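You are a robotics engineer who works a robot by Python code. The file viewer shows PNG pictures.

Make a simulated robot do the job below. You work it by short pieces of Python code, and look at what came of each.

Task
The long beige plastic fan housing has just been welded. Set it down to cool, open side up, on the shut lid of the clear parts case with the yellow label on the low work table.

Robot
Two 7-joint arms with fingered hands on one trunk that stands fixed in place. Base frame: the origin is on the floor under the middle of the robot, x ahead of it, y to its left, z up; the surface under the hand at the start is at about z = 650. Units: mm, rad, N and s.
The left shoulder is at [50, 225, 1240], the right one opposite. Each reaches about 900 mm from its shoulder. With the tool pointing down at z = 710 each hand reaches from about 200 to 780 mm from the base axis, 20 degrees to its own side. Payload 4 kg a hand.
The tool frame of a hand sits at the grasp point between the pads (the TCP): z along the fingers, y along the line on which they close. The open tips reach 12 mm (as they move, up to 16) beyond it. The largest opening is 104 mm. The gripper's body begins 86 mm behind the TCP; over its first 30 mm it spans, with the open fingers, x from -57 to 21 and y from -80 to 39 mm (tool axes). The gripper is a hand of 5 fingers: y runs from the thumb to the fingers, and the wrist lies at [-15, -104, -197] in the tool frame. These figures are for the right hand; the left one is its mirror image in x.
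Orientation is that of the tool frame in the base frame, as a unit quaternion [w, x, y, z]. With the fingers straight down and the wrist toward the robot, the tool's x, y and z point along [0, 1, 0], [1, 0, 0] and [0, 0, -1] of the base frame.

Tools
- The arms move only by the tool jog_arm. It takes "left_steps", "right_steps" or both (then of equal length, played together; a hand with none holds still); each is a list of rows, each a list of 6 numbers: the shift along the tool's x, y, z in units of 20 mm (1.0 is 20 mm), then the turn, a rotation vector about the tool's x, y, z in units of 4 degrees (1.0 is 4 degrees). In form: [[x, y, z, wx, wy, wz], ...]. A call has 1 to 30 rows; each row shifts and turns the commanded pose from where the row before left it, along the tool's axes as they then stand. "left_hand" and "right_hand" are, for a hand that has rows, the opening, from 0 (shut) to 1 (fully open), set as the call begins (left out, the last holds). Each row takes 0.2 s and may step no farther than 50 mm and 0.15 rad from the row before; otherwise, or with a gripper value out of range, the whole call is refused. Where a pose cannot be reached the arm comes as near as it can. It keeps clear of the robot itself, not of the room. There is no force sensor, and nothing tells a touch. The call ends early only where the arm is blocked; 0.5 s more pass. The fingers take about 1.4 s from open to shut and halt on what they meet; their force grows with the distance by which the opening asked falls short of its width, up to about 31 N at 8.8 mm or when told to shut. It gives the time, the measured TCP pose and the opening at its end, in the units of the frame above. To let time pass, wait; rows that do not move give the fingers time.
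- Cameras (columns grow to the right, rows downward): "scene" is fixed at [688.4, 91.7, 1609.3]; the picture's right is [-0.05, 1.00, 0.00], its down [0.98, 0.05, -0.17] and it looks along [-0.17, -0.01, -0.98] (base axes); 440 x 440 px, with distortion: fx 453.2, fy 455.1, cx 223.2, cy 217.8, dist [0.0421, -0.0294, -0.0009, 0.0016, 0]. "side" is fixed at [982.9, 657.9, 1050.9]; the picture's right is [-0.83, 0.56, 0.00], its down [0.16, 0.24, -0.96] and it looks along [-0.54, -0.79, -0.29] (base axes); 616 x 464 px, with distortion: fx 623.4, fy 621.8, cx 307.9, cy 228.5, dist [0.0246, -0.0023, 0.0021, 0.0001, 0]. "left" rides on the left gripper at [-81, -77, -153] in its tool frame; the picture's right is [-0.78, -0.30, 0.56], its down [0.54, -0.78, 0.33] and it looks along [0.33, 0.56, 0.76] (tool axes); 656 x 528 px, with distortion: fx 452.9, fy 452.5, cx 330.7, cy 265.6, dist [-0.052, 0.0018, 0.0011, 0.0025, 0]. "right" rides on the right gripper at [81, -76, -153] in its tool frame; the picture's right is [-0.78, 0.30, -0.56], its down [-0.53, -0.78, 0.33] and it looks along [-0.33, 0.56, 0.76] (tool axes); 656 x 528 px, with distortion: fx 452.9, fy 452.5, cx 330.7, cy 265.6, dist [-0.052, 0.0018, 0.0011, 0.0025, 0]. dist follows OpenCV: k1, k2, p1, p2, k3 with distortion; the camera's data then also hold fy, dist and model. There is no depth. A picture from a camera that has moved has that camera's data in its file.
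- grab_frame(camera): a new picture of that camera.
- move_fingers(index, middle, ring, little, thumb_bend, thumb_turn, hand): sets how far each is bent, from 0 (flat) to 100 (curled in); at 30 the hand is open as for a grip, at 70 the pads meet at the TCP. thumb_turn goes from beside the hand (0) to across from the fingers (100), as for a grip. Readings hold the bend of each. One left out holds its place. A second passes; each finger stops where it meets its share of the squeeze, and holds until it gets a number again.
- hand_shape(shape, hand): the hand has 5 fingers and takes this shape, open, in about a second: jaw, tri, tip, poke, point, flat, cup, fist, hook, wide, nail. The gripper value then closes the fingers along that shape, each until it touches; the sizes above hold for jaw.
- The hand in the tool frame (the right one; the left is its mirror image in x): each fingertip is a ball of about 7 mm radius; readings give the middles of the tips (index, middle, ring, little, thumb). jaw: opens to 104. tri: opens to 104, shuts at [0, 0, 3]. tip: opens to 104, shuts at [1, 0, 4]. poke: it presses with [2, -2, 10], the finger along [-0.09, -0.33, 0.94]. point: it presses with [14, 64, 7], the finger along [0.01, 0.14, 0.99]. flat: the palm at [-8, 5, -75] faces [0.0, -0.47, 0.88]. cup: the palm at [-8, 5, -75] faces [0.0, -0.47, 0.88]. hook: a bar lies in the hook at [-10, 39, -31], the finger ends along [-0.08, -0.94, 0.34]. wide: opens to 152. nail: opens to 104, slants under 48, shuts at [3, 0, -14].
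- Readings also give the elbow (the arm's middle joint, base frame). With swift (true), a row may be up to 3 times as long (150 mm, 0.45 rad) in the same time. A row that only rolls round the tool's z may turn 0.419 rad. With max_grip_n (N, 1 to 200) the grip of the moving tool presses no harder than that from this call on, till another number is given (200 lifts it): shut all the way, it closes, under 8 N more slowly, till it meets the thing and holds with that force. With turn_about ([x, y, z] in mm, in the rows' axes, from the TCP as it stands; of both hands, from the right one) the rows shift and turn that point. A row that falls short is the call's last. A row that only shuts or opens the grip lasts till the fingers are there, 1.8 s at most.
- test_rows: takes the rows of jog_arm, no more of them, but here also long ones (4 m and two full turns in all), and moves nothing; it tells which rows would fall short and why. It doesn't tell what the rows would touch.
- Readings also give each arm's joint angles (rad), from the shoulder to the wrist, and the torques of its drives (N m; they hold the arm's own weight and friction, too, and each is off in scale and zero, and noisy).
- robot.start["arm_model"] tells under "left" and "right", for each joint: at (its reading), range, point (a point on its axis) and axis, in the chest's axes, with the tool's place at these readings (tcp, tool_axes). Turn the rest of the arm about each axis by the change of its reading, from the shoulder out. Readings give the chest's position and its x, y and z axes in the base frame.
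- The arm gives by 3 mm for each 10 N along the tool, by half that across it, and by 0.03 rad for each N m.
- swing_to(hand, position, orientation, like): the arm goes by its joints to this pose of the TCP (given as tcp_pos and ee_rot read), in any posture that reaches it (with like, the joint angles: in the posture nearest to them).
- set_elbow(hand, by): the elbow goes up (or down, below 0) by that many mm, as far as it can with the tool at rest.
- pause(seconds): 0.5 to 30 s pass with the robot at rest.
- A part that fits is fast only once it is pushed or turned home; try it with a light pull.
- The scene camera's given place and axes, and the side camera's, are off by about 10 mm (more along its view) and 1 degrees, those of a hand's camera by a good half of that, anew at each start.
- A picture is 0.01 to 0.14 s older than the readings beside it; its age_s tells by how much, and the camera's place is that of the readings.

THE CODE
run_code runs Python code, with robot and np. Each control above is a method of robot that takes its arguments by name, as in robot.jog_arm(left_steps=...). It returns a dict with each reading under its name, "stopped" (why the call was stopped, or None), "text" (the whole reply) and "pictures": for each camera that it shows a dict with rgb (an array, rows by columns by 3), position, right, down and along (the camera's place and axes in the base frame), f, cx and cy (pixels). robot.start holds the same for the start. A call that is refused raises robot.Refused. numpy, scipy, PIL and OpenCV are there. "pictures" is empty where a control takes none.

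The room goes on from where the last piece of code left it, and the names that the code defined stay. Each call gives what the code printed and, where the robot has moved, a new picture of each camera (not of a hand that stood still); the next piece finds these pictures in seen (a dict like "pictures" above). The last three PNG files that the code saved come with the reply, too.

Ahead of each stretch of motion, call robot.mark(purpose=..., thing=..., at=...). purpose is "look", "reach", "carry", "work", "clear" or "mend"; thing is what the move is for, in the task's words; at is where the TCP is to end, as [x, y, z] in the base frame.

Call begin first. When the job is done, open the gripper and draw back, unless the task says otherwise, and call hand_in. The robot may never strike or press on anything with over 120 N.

Request:
begin()

```text
The code runs in /workdir/runs/start0.
clock: 0.0
left_tcp_pos: [548.8, 326.9, 979.2]
left_ee_rot: [0.0, 0.679, 0.734, 0.0]
left_opening: 103.4
left_shape: jaw
left_bend: [30.0, 30.0, 30.0, 30.0, 30.0, 97.0]
left_fingertips: [[-6.2, 57.7, 3.6], [10.7, 59.2, 3.6], [27.8, 60.6, 0.2], [43.0, 56.8, -19.4], [0.2, -59.2, 1.3]]
left_joint angles: [0.459, 0.721, -0.216, 1.953, 0.593, -1.569, 0.468]
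left_joint torques: [13.19, 7.48, 5.28, 4.52, -0.39, 0.71, 0.09]
left_elbow: [188.0, 453.6, 1012.2]
right_tcp_pos: [542.4, -157.0, 980.1]
right_ee_rot: [0.0, 0.679, 0.734, -0.001]
right_opening: 103.5
right_shape: jaw
right_bend: [30.0, 30.0, 30.0, 30.0, 30.0, 97.0]
right_fingertips: [[6.1, 58.6, 3.6], [-10.3, 59.1, 3.9], [-28.6, 58.4, 0.4], [-43.9, 57.6, -19.0], [0.3, -58.4, 2.2]]
right_joint angles: [0.614, 0.468, -0.531, 2.014, 0.424, -1.698, 0.599]
right_joint torques: [13.58, 2.28, 4.75, 4.45, -0.4, 0.63, 0.04]
right_elbow: [246.9, -374.1, 991.5]
chest position: [0.1, -0.2, 1241.0]
chest axes: [[1.0, 0.0, 0.0], [0.0, 1.0, 0.0], [0.0, 0.0, 1.0]]
at 0 s; pictures: scene, right, left, side
```

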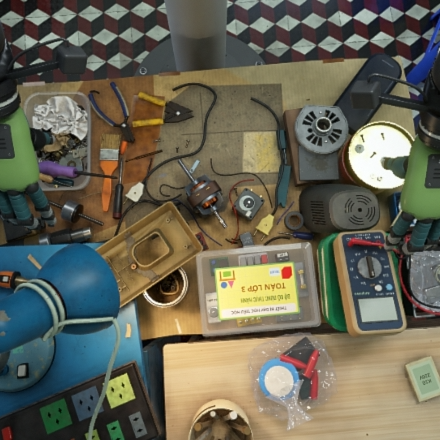

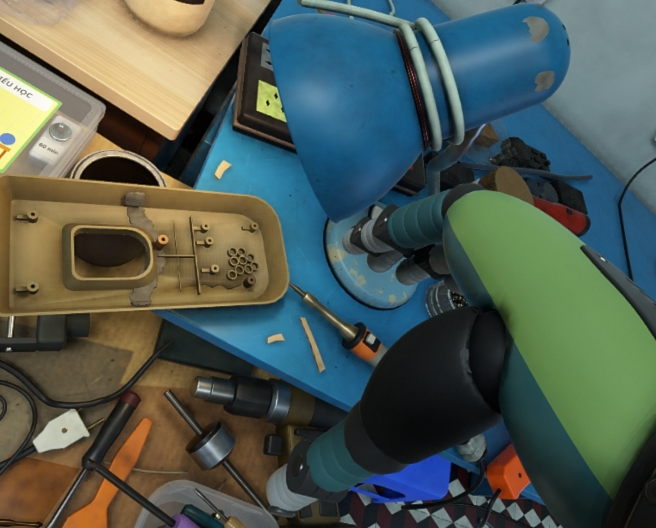

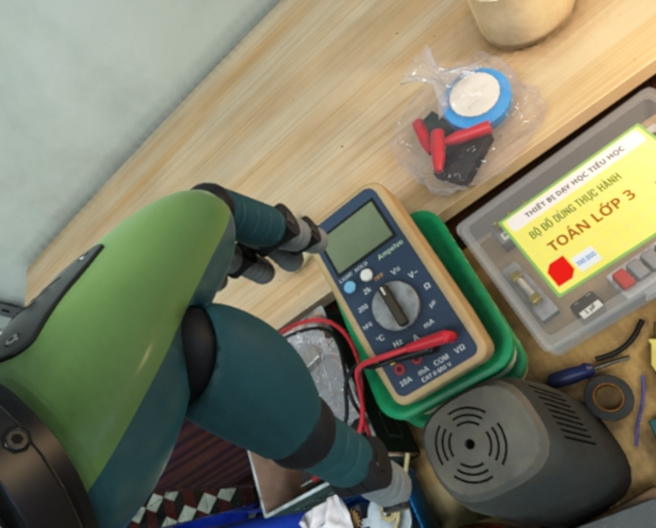

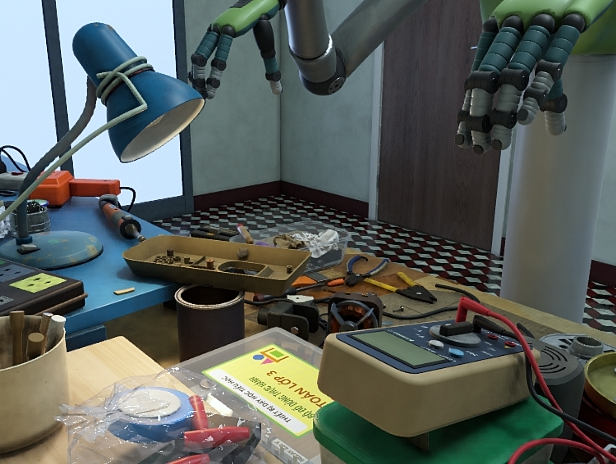

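```python
import cv2, json
from PIL import Image
S=robot.start
print(S.keys())
P0=S['pictures']
for k,v in P0.items():
    print(k,{a:(b if a!='rgb' else b.shape) for a,b in v.items()})
print(S['arm_model'])
def up(rgb,box,s,name,grid=None):
    x0,y0,x1,y1=box
    im=cv2.resize(np.ascontiguousarray(rgb[y0:y1,x0:x1]),None,fx=s,fy=s,interpolation=cv2.INTER_CUBIC)
    if grid:
        for x in range((x0//grid+1)*grid,x1,grid):
            X=int((x-x0+0.5)*s); cv2.line(im,(X,0),(X,8),(255,255,0),1); cv2.putText(im,str(x),(X-10,20),0,0.4,(255,255,0),1)
        for y in range((y0//grid+1)*grid,y1,grid):
            Y=int((y-y0+0.5)*s); cv2.line(im,(0,Y),(8,Y),(255,255,0),1); cv2.putText(im,str(y),(10,Y+4),0,0.4,(255,255,0),1)
    Image.fromarray(im).save(name)
up(P0['scene']['rgb'],(60,170,340,360),4,'a.png',20)
up(P0['side']['rgb'],(90,190,400,440),4,'b.png',20)
up(P0['right']['rgb'],(0,120,340,380),4,'c.png',20)
```

```text
dict_keys(['stopped', 'text', 'clock', 'left_tcp_pos', 'left_ee_rot', 'left_opening', 'left_shape', 'left_bend', 'left_fingertips', 'left_joint angles', 'left_joint torques', 'left_elbow', 'right_tcp_pos', 'right_ee_rot', 'right_opening', 'right_shape', 'right_bend', 'right_fingertips', 'right_joint angles', 'right_joint torques', 'right_elbow', 'chest position', 'chest axes', 'pictures', 'arm_model'])
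scene {'position': array([ 688.4,   91.7, 1609.3]), 'right': array([-0.05  ,  0.9987,  0.    ]), 'down': array([ 0.9837,  0.0492, -0.1728]), 'along': array([-0.1726, -0.0086, -0.985 ]), 'f': 453.2, 'cx': 223.2, 'cy': 217.8, 'fy': 455.1, 'dist': array([ 0.0421, -0.0294, -0.0009,  0.0016,  0.    ]), 'model': 'radial', 'age_s': 0.1, 'rgb': (440, 440, 3)}
right {'position': array([ 460.6,  -82.8, 1132.6]), 'right': array([ 0.3543, -0.7515,  0.5566]), 'down': array([-0.7344, -0.592 , -0.3318]), 'along': array([ 0.5789, -0.2911, -0.7616]), 'f': 452.9, 'cx': 330.7, 'cy': 265.6, 'fy': 452.5, 'dist': array([-0.052 ,  0.0018,  0.0011,  0.0025,  0.    ]), 'model': 'radial', 'age_s': 0.112, 'rgb': (528, 656, 3)}
left {'position': array([ 480. ,  240.3, 1132.5]), 'right': array([-0.2333, -0.7969, -0.5571]), 'down': array([-0.8164,  0.4718, -0.3329]), 'along': array([ 0.5282,  0.3772, -0.7608]), 'f': 452.9, 'cx': 330.7, 'cy': 265.6, 'fy': 452.5, 'dist': array([-0.052 ,  0.0018,  0.0011,  0.0025,  0.    ]), 'model': 'radial', 'age_s': 0.115, 'rgb': (528, 656, 3)}
side {'position': array([ 982.9,  657.9, 1050.9]), 'right': array([-0.8287,  0.5597,  0.    ]), 'down': array([ 0.1639,  0.2427, -0.9562]), 'along': array([-0.5351, -0.7924, -0.2929]), 'f': 623.4, 'cx': 307.9, 'cy': 228.5, 'fy': 621.8, 'dist': array([ 0.0246, -0.0023,  0.0021,  0.0001,  0.    ]), 'model': 'radial', 'age_s': 0.109, 'rgb': (464, 616, 3)}
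{'left': {'at': [0.45815, 0.721, -0.21555, 1.95372, 0.59411, -1.56853, 0.46845], 'range': [[-1.15192, 2.96706], [-0.40143, 2.56563], [-2.56563, 2.56563], [0.03491, 2.51327], [-2.86234, 2.86234], [-2.00713, 2.00713], [-3.00197, 3.00197]], 'point': [[50.0, 155.0, 0.0], [50.0, 225.0, 0.0], [84.9, 294.3, -70.7], [185.1, 452.8, -229.7], [277.1, 422.1, -183.4], [444.6, 333.3, -63.3], [477.6, 335.8, -107.3]], 'axis': [[0.0, -1.0, 0.0], [0.8968, 0.0, 0.4423], [-0.3323, -0.6601, 0.6737], [0.0933, -0.7338, -0.673], [-0.7464, 0.3957, -0.535], [-0.2915, -0.9172, -0.2718], [-0.6, -0.046, 0.7987]], 'slides': [False, False, False, False, False, False, False], 'tcp': [549.8, 326.3, -260.6], 'tool_axes': [[-0.0764, 0.9971, 0.0], [0.9971, 0.0764, -0.0001], [-0.0001, 0.0, -1.0]]}, 'right': {'at': [0.61505, 0.4674, -0.53075, 2.01428, 0.42481, -1.69803, 0.59917], 'range': [[-1.15192, 2.96706], [-0.40143, 2.56563], [-2.56563, 2.56563], [0.03491, 2.51327], [-2.86234, 2.86234], [-2.00713, 2.00713], [-3.00197, 3.00197]], 'point': [[50.0, -155.0, 0.0], [50.0, -225.0, 0.0], [104.1, -272.3, -76.6], [247.0, -373.7, -249.0], [319.9, -314.4, -196.7], [439.7, -179.4, -63.4], [472.7, -176.9, -107.4]], 'axis': [[0.0, -1.0, 0.0], [-0.8167, 0.0, -0.577], [0.5151, -0.4506, -0.7291], [0.1893, -0.7699, 0.6095], [0.534, 0.6016, 0.5941], [0.512, -0.7893, 0.339], [0.5996, 0.0458, -0.799]], 'slides': [False, False, False, False, False, False, False], 'tcp': [542.6, -156.5, -260.7], 'tool_axes': [[-0.076, 0.9971, 0.0002], [0.9971, 0.076, -0.0006], [-0.0006, 0.0001, -1.0]]}}
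at 0 s; pictures: a.png, b.png, c.png
```

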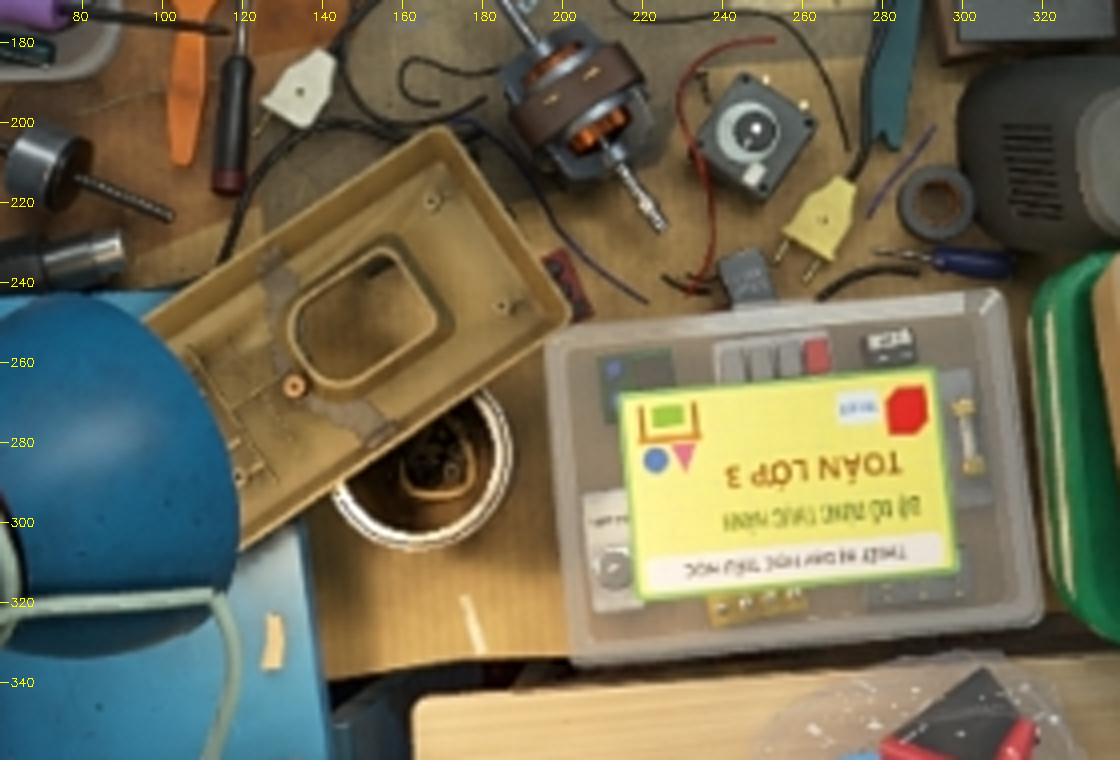

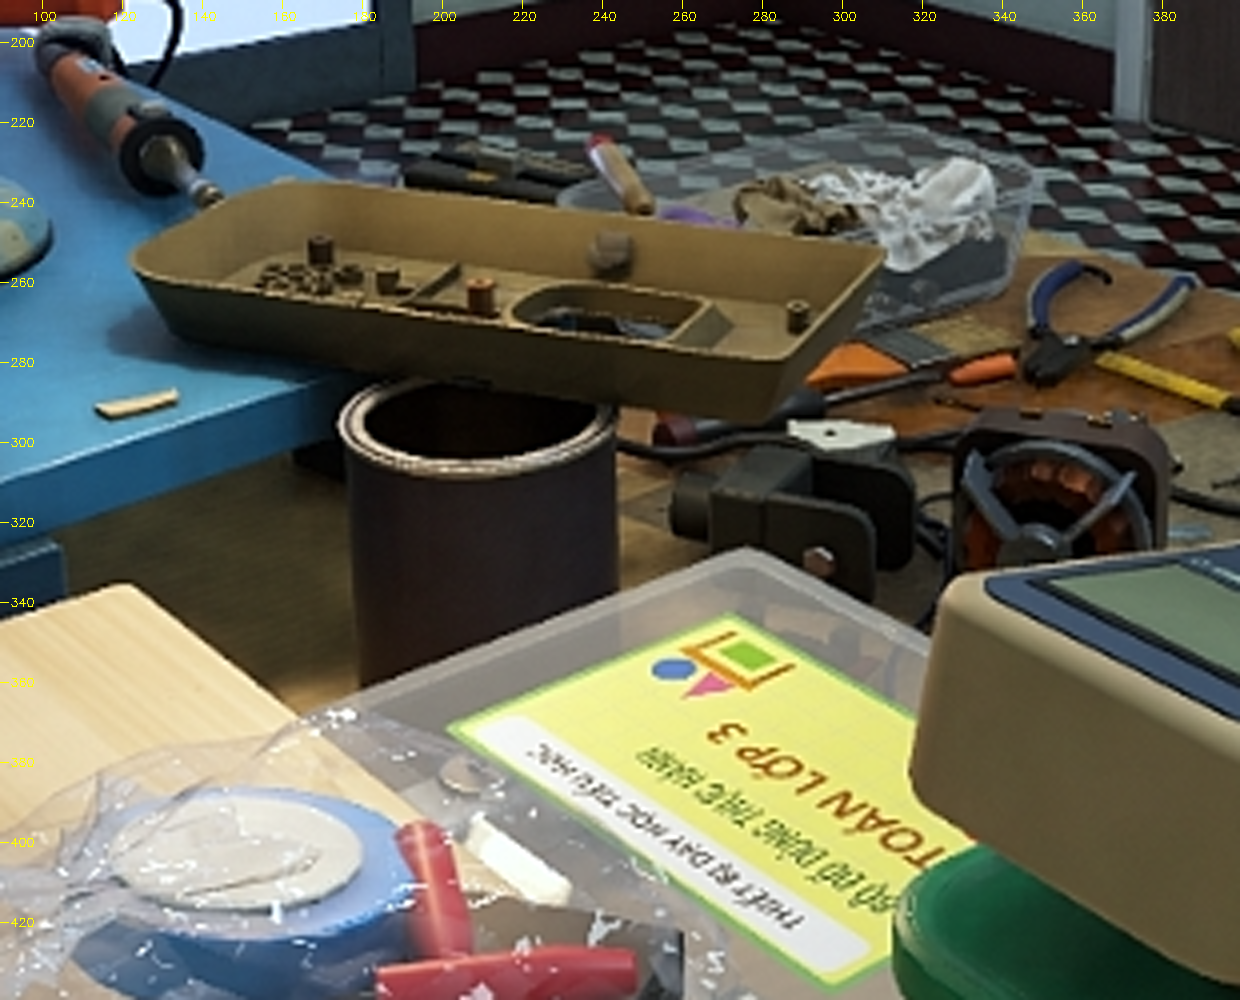

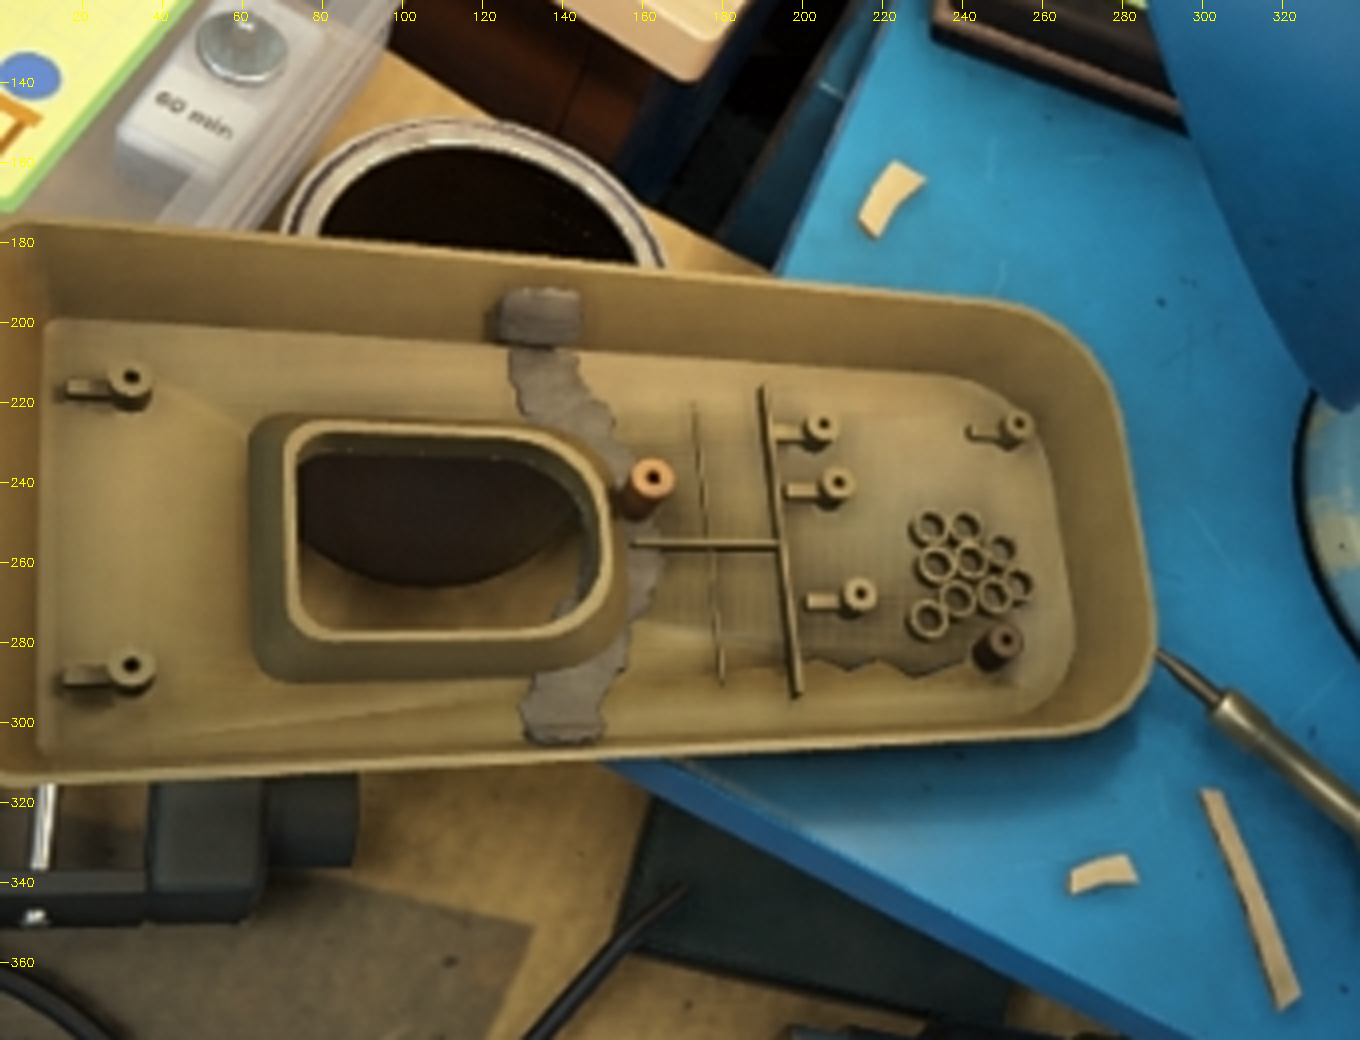

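```python
from scipy.optimize import least_squares
from scipy.spatial.transform import Rotation as Rot
def camR(c): return np.array([c['right'],c['down'],c['along']],float)
def K(c): return np.array([[c['f'],0,c['cx']],[0,c['fy'],c['cy']],[0,0,1]],float)
def ray(c,uv):
    n=cv2.undistortPoints(np.array([[uv]],float),K(c),np.array(c['dist'],float))[0,0]
    d=camR(c).T@np.array([n[0],n[1],1.]); return np.array(c['position'],float),d/np.linalg.norm(d)
def proj(c,p):
    p=np.atleast_2d(np.array(p,float)); q=(p-np.array(c['position']))@camR(c).T
    uv,_=cv2.projectPoints(q,np.zeros(3),np.zeros(3),K(c),np.array(c['dist'],float)); return uv[:,0]
def tri(obs):
    A=np.zeros((3,3));b=np.zeros(3)
    for c,uv in obs:
        o,d=ray(c,uv);M=np.eye(3)-np.outer(d,d);A+=M;b+=M@o
    p=np.linalg.solve(A,b)
    return p,[np.round(proj(c,p)[0]-uv,1) for c,uv in obs]
def onz(c,uv,z):
    o,d=ray(c,uv); return o+d*(z-o[2])/d[2]
A=lambda X,Y:(60+X/4-.5,170+Y/4-.5)
B=lambda X,Y:(90+X/4-.5,190+Y/4-.5)
C=lambda X,Y:(0+X/4-.5,120+Y/4-.5)
F={
'orange':{'scene':A(294,385),'side':B(481,282),'right':C(653,477)},
'bossA':{'scene':A(433,202),'side':B(797,305),'right':C(132,665)},
'bossB':{'scene':A(503,307),'right':C(131,377)},
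'brown':{'side':B(320,240),'right':C(1006,639)},
'cornerNear':{'scene':A(438,126),'side':B(882,249)},
'cornerFar':{'scene':A(573,318),'side':B(780,360)},
'chip':{'scene':A(273,642),'side':B(137,403),'right':C(890,197)},
'bluedot':{'scene':A(656,460),'side':B(673,670),'right':C(30,76)},
'lab1':{'scene':A(618,393),'side':B(730,613)},
'lab2':{'scene':A(637,601),'side':B(446,731)},
'lab3':{'scene':A(960,571),'side':B(832,992)},
'woodc':{'scene':A(414,700),'side':B(125,584),'right':C(692,78)},
}
for k,v in F.items():
    p,r=tri([(P0[c],uv) for c,uv in v.items()]); print(k,np.round(p,1),r)
up(P0['left']['rgb'],(400,40,656,400),4,'a.png',20)
up(P0['side']['rgb'],(0,0,320,300),4,'b.png',20)
up(P0['right']['rgb'],(200,0,600,400),3,'c.png',20)
```

```text
orange [645.2 -75.5 765.5] [array([1.2, 3.6]), array([ 1.7, -2.3]), array([-0.5,  5.8])]
bossA [555.  -20.7 754.8] [array([0.2, 3.6]), array([ 0.7, -2. ]), array([-4.7,  6.2])]
bossB [599.6  14.6 769.5] [array([-1. ,  0.7]), array([-3.6, -0.4])]
brown [ 672.4 -158.3  759.1] [array([-0.3, -0.1]), array([-0.4,  0.1])]
cornerNear [516.1 -22.1 764.5] [array([-1. ,  1.5]), array([ 2.3, -0.2])]
cornerFar [603.2  48.  765.1] [array([-0.6,  1. ]), array([ 1.8, -0.1])]
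chip [761.7 -78.1 747.1] [array([1.6, 3.7]), array([ 3.4, -2. ]), array([1.4, 4.4])]
bluedot [668.3  92.  701. ] [array([0.4, 2.9]), array([ 1.5, -2.2]), array([-2.1,  3.9])]
lab1 [633.5  68.7 696.4] [array([-0.9,  1.4]), array([ 2.7, -0.2])]
lab2 [734.1  83.7 695.9] [array([-0.7,  1.5]), array([ 2.9, -0.1])]
lab3 [710.7 241.8 696.1] [array([-0.6,  1. ]), array([ 2.5, -0.2])]
woodc [785.4 -17.2 712.6] [array([0.7, 2.2]), array([6.1, 0.5]), array([4.7, 0.6])]
at 0 s; pictures: a.png, b.png, c.png
```

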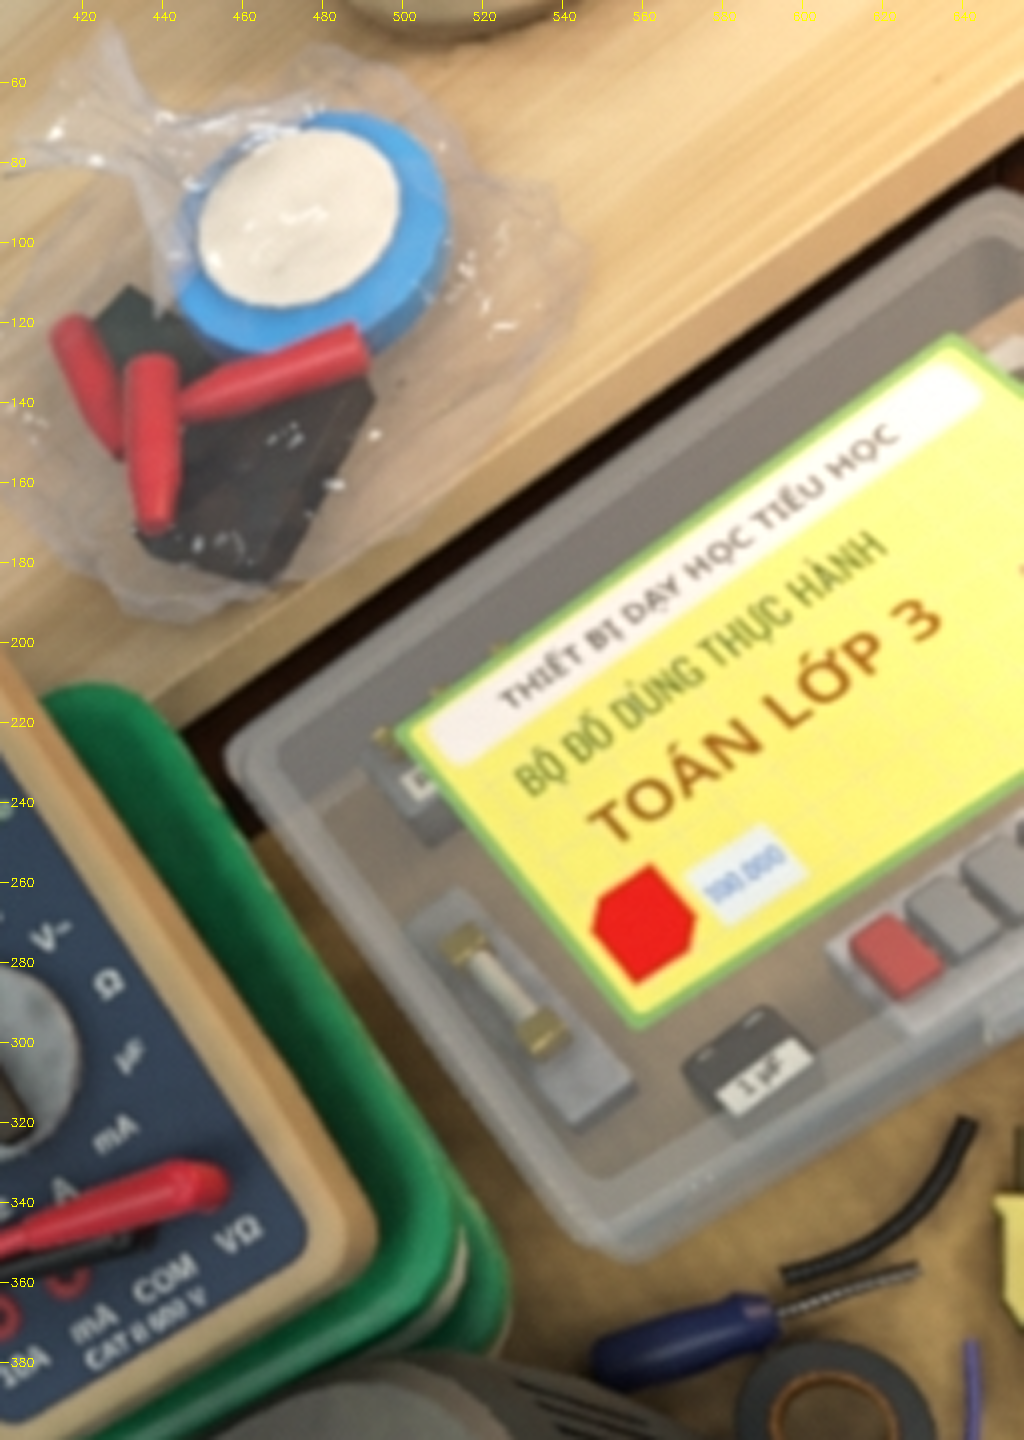

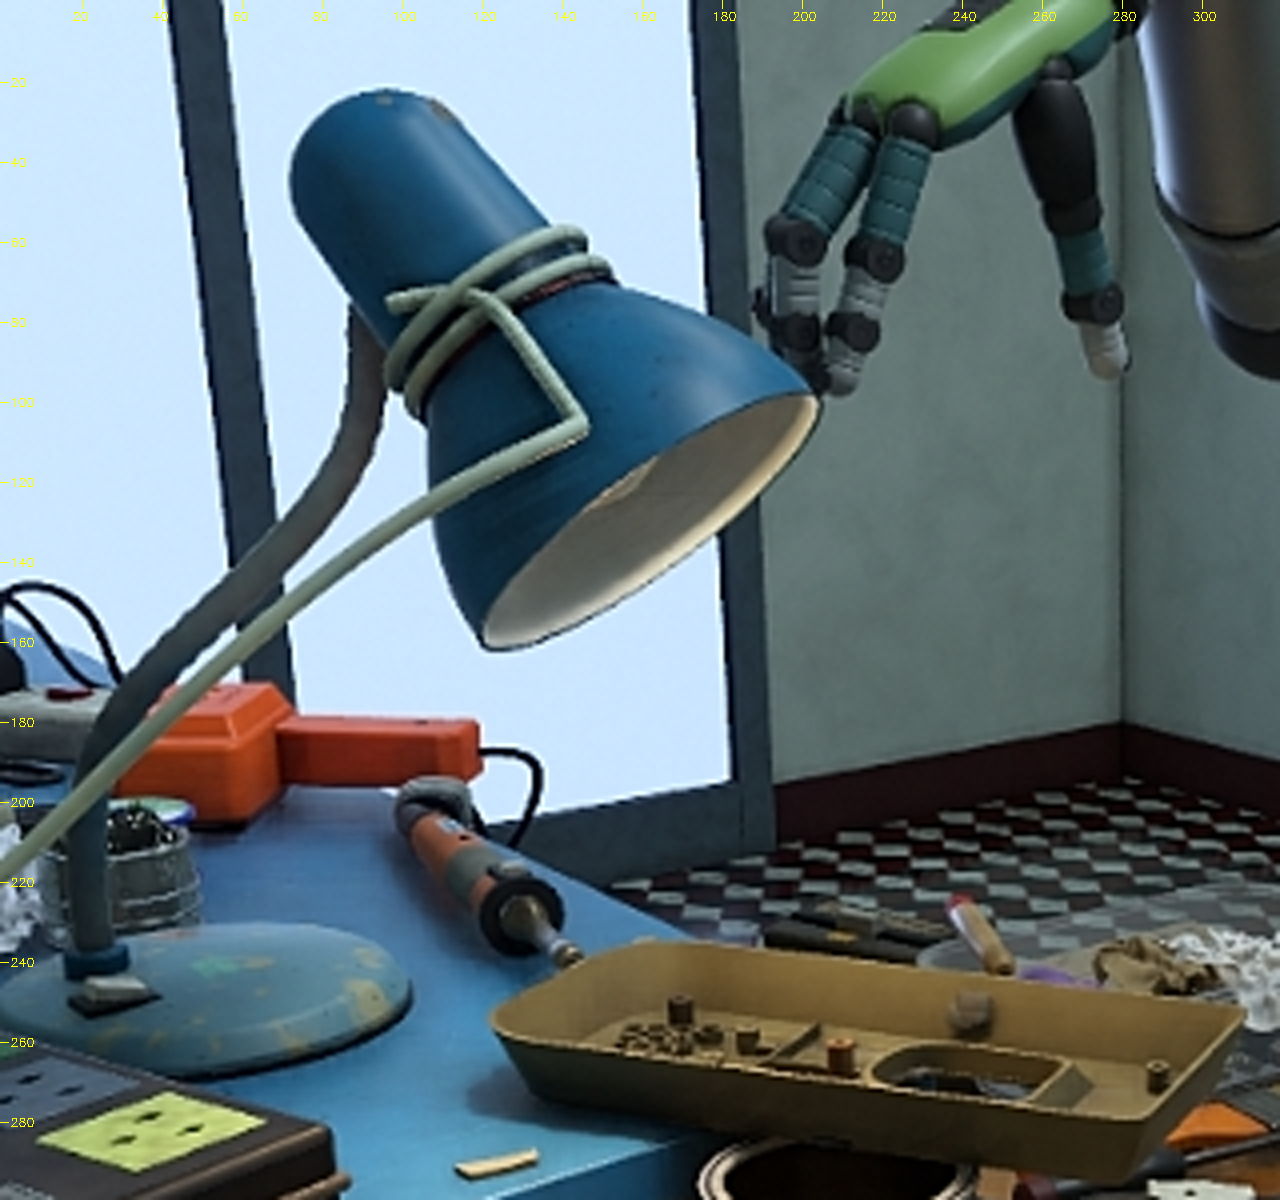

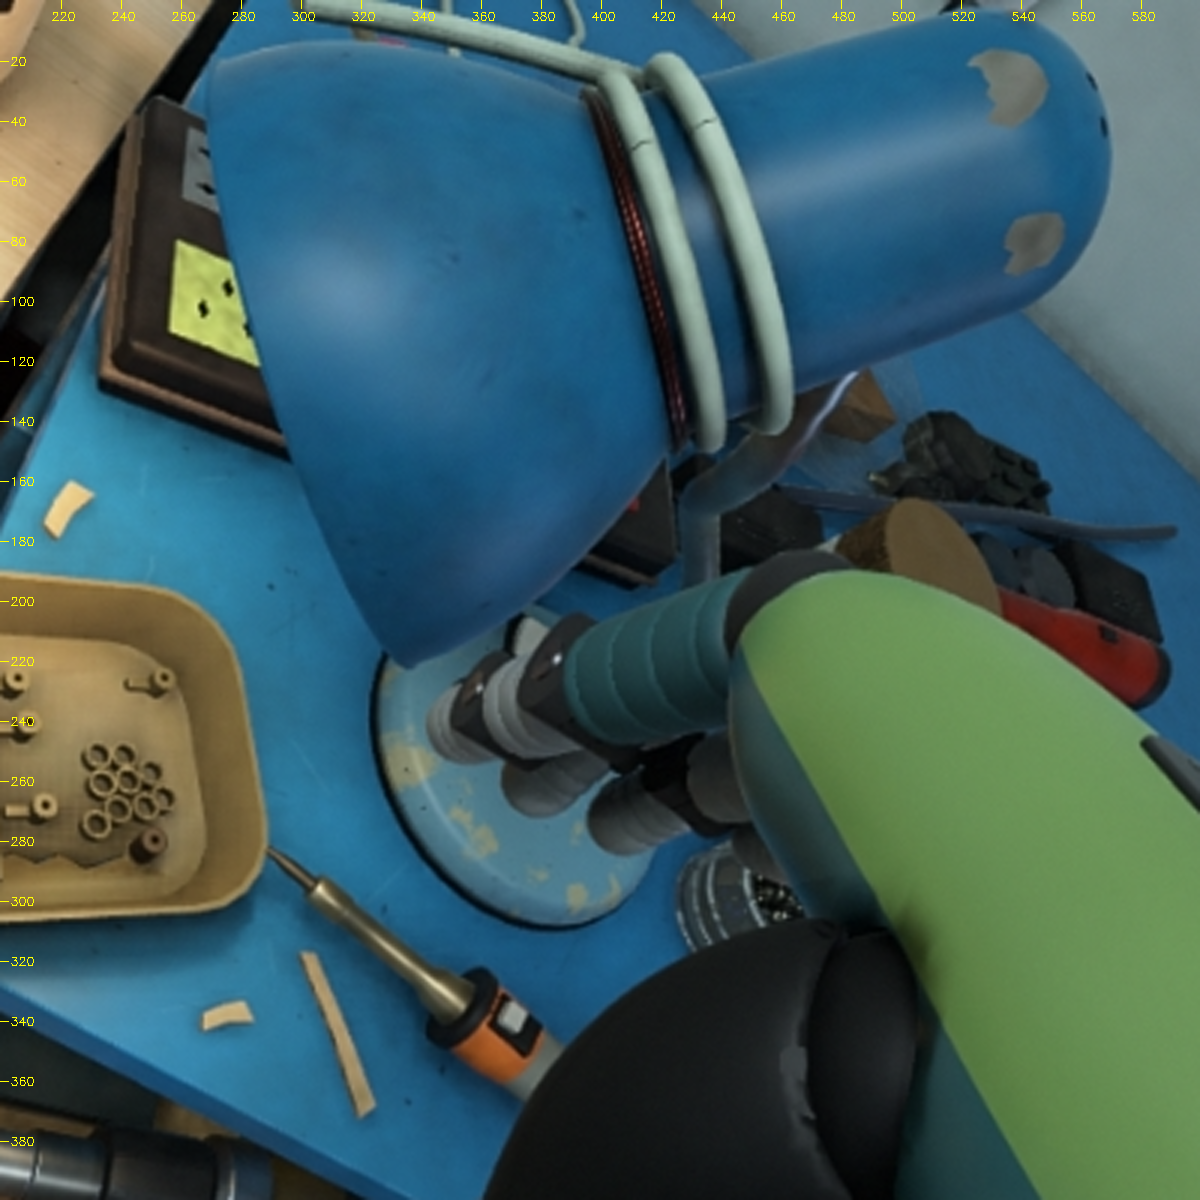

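```python
def Rq(q): return Rot.from_quat([q[1],q[2],q[3],q[0]]).as_matrix()
def tips(r,h): return np.array(r[h+'_tcp_pos'])+np.array(r[h+'_fingertips'])@Rq(r[h+'_ee_rot']).T
TL,TR=tips(S,'left'),tips(S,'right')
print(TL,TR)
def upm(c,box,s,pts,grid=20):
    x0,y0,x1,y1=box
    im=cv2.resize(np.ascontiguousarray(c['rgb'][y0:y1,x0:x1]),None,fx=s,fy=s,interpolation=cv2.INTER_CUBIC)
    if len(pts):
        for i,(u,v) in enumerate(proj(c,pts)):
            cv2.circle(im,(int((u-x0+.5)*s),int((v-y0+.5)*s)),3,(255,0,0),-1)
    return im
def hs(ims):
    H=max(i.shape[0] for i in ims)
    return np.hstack([np.pad(i,((0,H-i.shape[0]),(0,6),(0,0))) for i in ims])
def sv(im,n): Image.fromarray(im).save(n)
T=np.vstack([TL,TR])
sv(hs([upm(P0['side'],(180,50,300,120),6,T),upm(P0['side'],(445,80,580,170),6,T)]),'a.png')
sv(hs([upm(P0['scene'],(0,170,80,260),8,T),upm(P0['scene'],(370,140,440,270),8,T)]),'b.png')
sv(np.vstack([hs([upm(P0['right'],(330,200,440,300),5,T),upm(P0['right'],(250,440,360,528),5,T)]),hs([upm(P0['left'],(230,200,340,300),5,T),upm(P0['left'],(330,440,440,528),5,T)])]),'c.png')
for c in P0: print(c,np.round(proj(P0[c],T),1).tolist())
```

```text
[[606.80735289 325.20382478 975.6       ]
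 [606.9891643  342.16928807 975.6       ]
 [607.05573211 359.32637315 979.        ]
 [602.0857216  374.18500686 998.6       ]
 [489.7635702  322.49773274 977.9       ]] [[ 600.3435874  -146.3687877   976.40567955]
 [ 602.11646653 -162.68072691  976.1272217 ]
 [ 602.84582926 -180.97461167  979.65309893]
 [ 603.26389611 -196.26200332  999.07501635]
 [ 484.15044639 -161.2435528   977.98534544]]
Traceback (most recent call last):
  File "code3", line 20, in <module>
    sv(np.vstack([hs([upm(P0['right'],(330,200,440,300),5,T),upm(P0['right'],(250,440,360,528),5,T)]),hs([upm(P0['left'],(230,200,340,300),5,T),upm(P0['left'],(330,440,440,528),5,T)])]),'c.png')
                                                                                                          ~~~^^^^^^^^^^^^^^^^^^^^^^^^^^^^^^^^^^
  File "code3", line 11, in upm
    cv2.circle(im,(int((u-x0+.5)*s),int((v-y0+.5)*s)),3,(255,0,0),-1)
    ~~~~~~~~~~^^^^^^^^^^^^^^^^^^^^^^^^^^^^^^^^^^^^^^^^^^^^^^^^^^^^^^^
cv2.error: OpenCV(4.12.0) :-1: error: (-5:Bad argument) in function 'circle'
> Overload resolution failed:
>  - Can't parse 'center'. Sequence item with index 0 has a wrong type
>  - Can't parse 'center'. Sequence item with index 0 has a wrong type
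at 0 s; pictures: a.png, b.png
```

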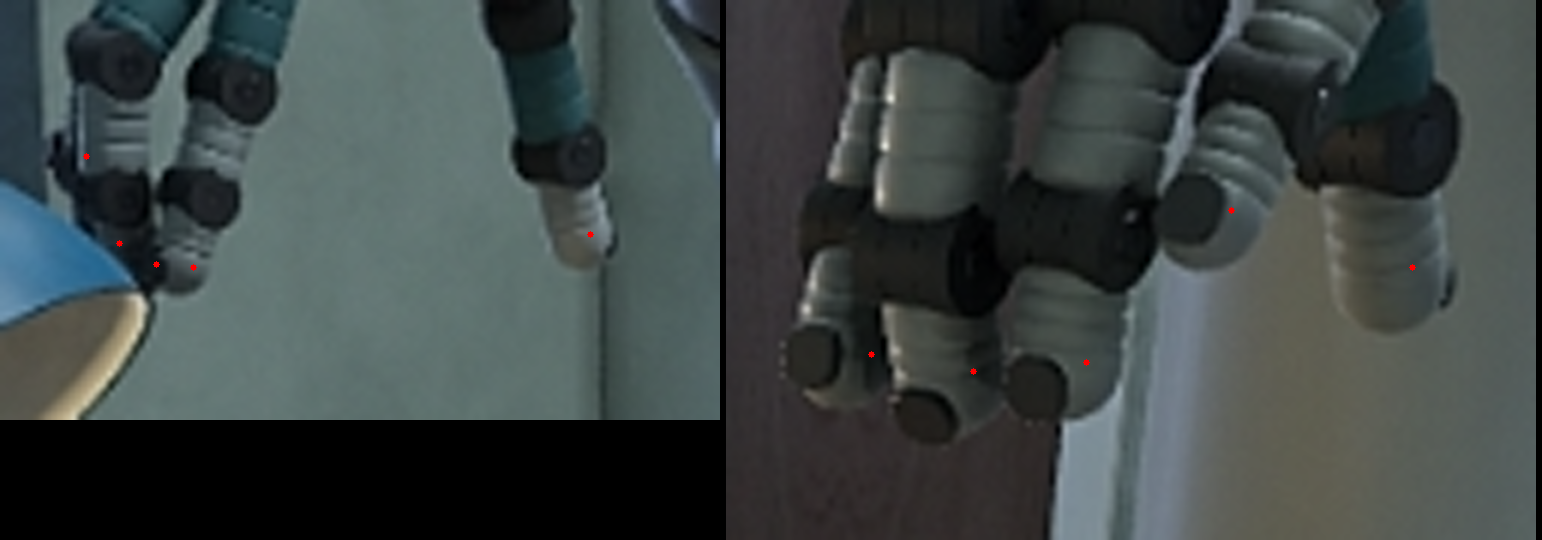

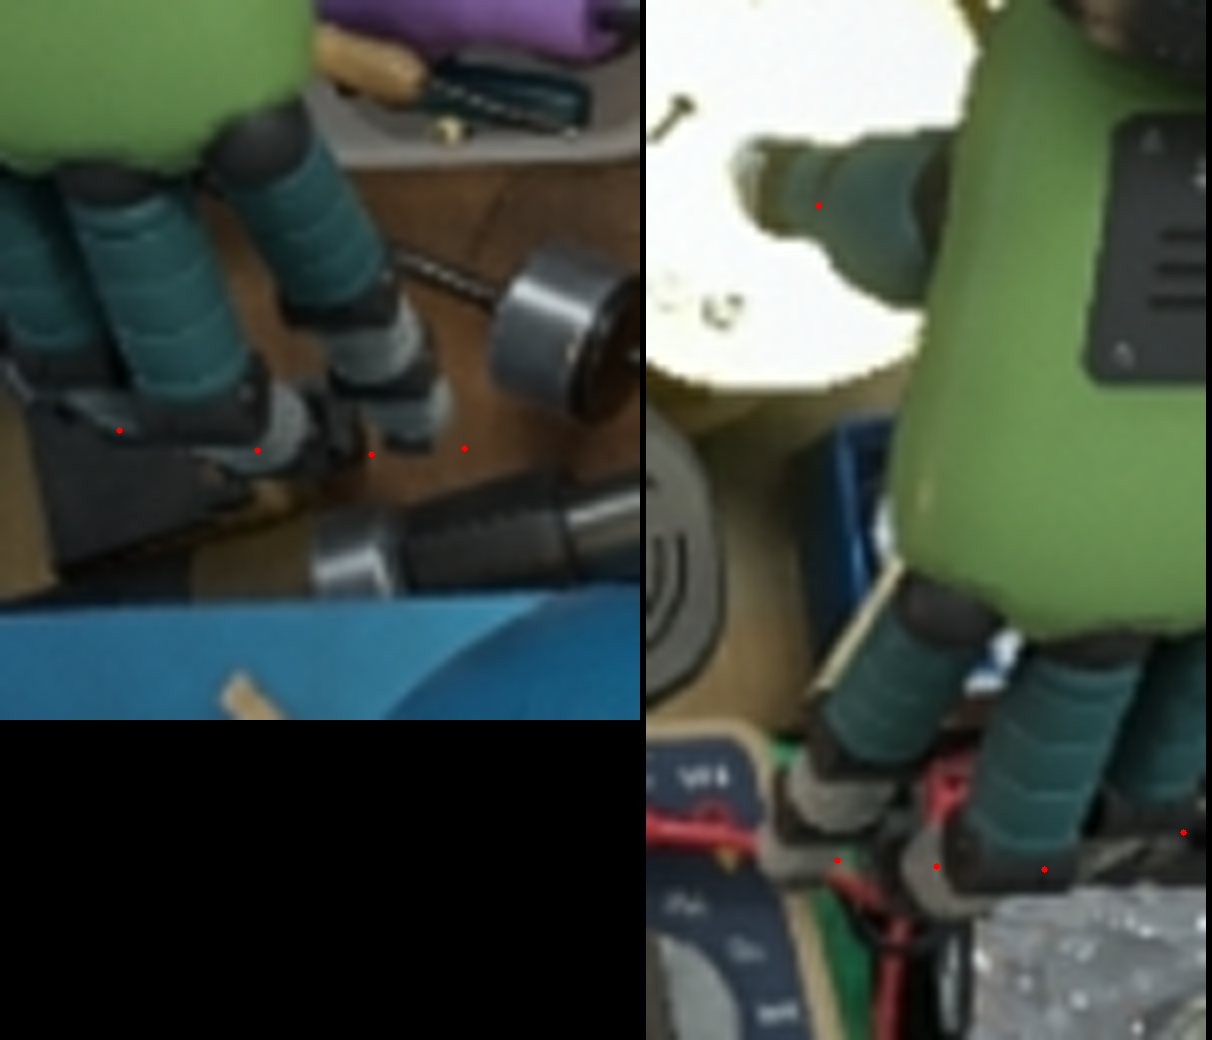

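```python
def upm(c,box,s,pts,grid=20,col=(255,0,0)):
    x0,y0,x1,y1=box
    im=cv2.resize(np.ascontiguousarray(c['rgb'][y0:y1,x0:x1]),None,fx=s,fy=s,interpolation=cv2.INTER_CUBIC)
    if len(pts):
        for i,(u,v) in enumerate(proj(c,pts)):
            if abs(u)<3000 and abs(v)<3000: cv2.circle(im,(int((u-x0+.5)*s),int((v-y0+.5)*s)),2,col,-1)
    return im
sv(hs([upm(P0['right'],(330,200,440,300),6,TR),upm(P0['right'],(250,440,360,528),6,TR)]),'a.png')
sv(hs([upm(P0['left'],(230,200,340,300),6,TL),upm(P0['left'],(330,440,440,528),6,TL)]),'b.png')
up(P0['scene']['rgb'],(180,130,440,440),4,'c.png',20)
for c in P0: print(c,np.round(proj(P0[c],T),1).tolist())
```

```text
scene [[393.4, 247.1], [405.8, 247.8], [419.3, 248.2], [436.7, 243.5], [391.0, 165.2], [57.6, 225.6], [45.9, 226.3], [31.7, 225.8], [14.4, 223.3], [55.8, 145.4]]
right [[-1329.7, -1186.9], [-2172.4, -1914.1], [-4537.4, -3987.7], [-38845.3, -34892.1], [-8102187.9, -4469924.0], [352.2, 238.3], [377.3, 256.1], [408.4, 274.4], [458.6, 279.6], [276.7, 498.4]]
left [[310.3, 242.3], [283.6, 258.8], [253.8, 272.6], [205.0, 282.4], [384.3, 504.5], [134073.1, -82835.6], [353110.7, -220168.0], [2538608.1, -1603873.2], [573397191545.9, -381741008548.0], [-298705.9, 104714.0]]
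side [[468.8, 138.6], [485.8, 141.5], [504.5, 139.9], [528.8, 114.5], [558.9, 124.0], [211.8, 94.1], [205.5, 93.5], [199.4, 90.1], [193.9, 75.6], [277.9, 88.7]]
at 0 s; pictures: a.png, b.png, c.png
```

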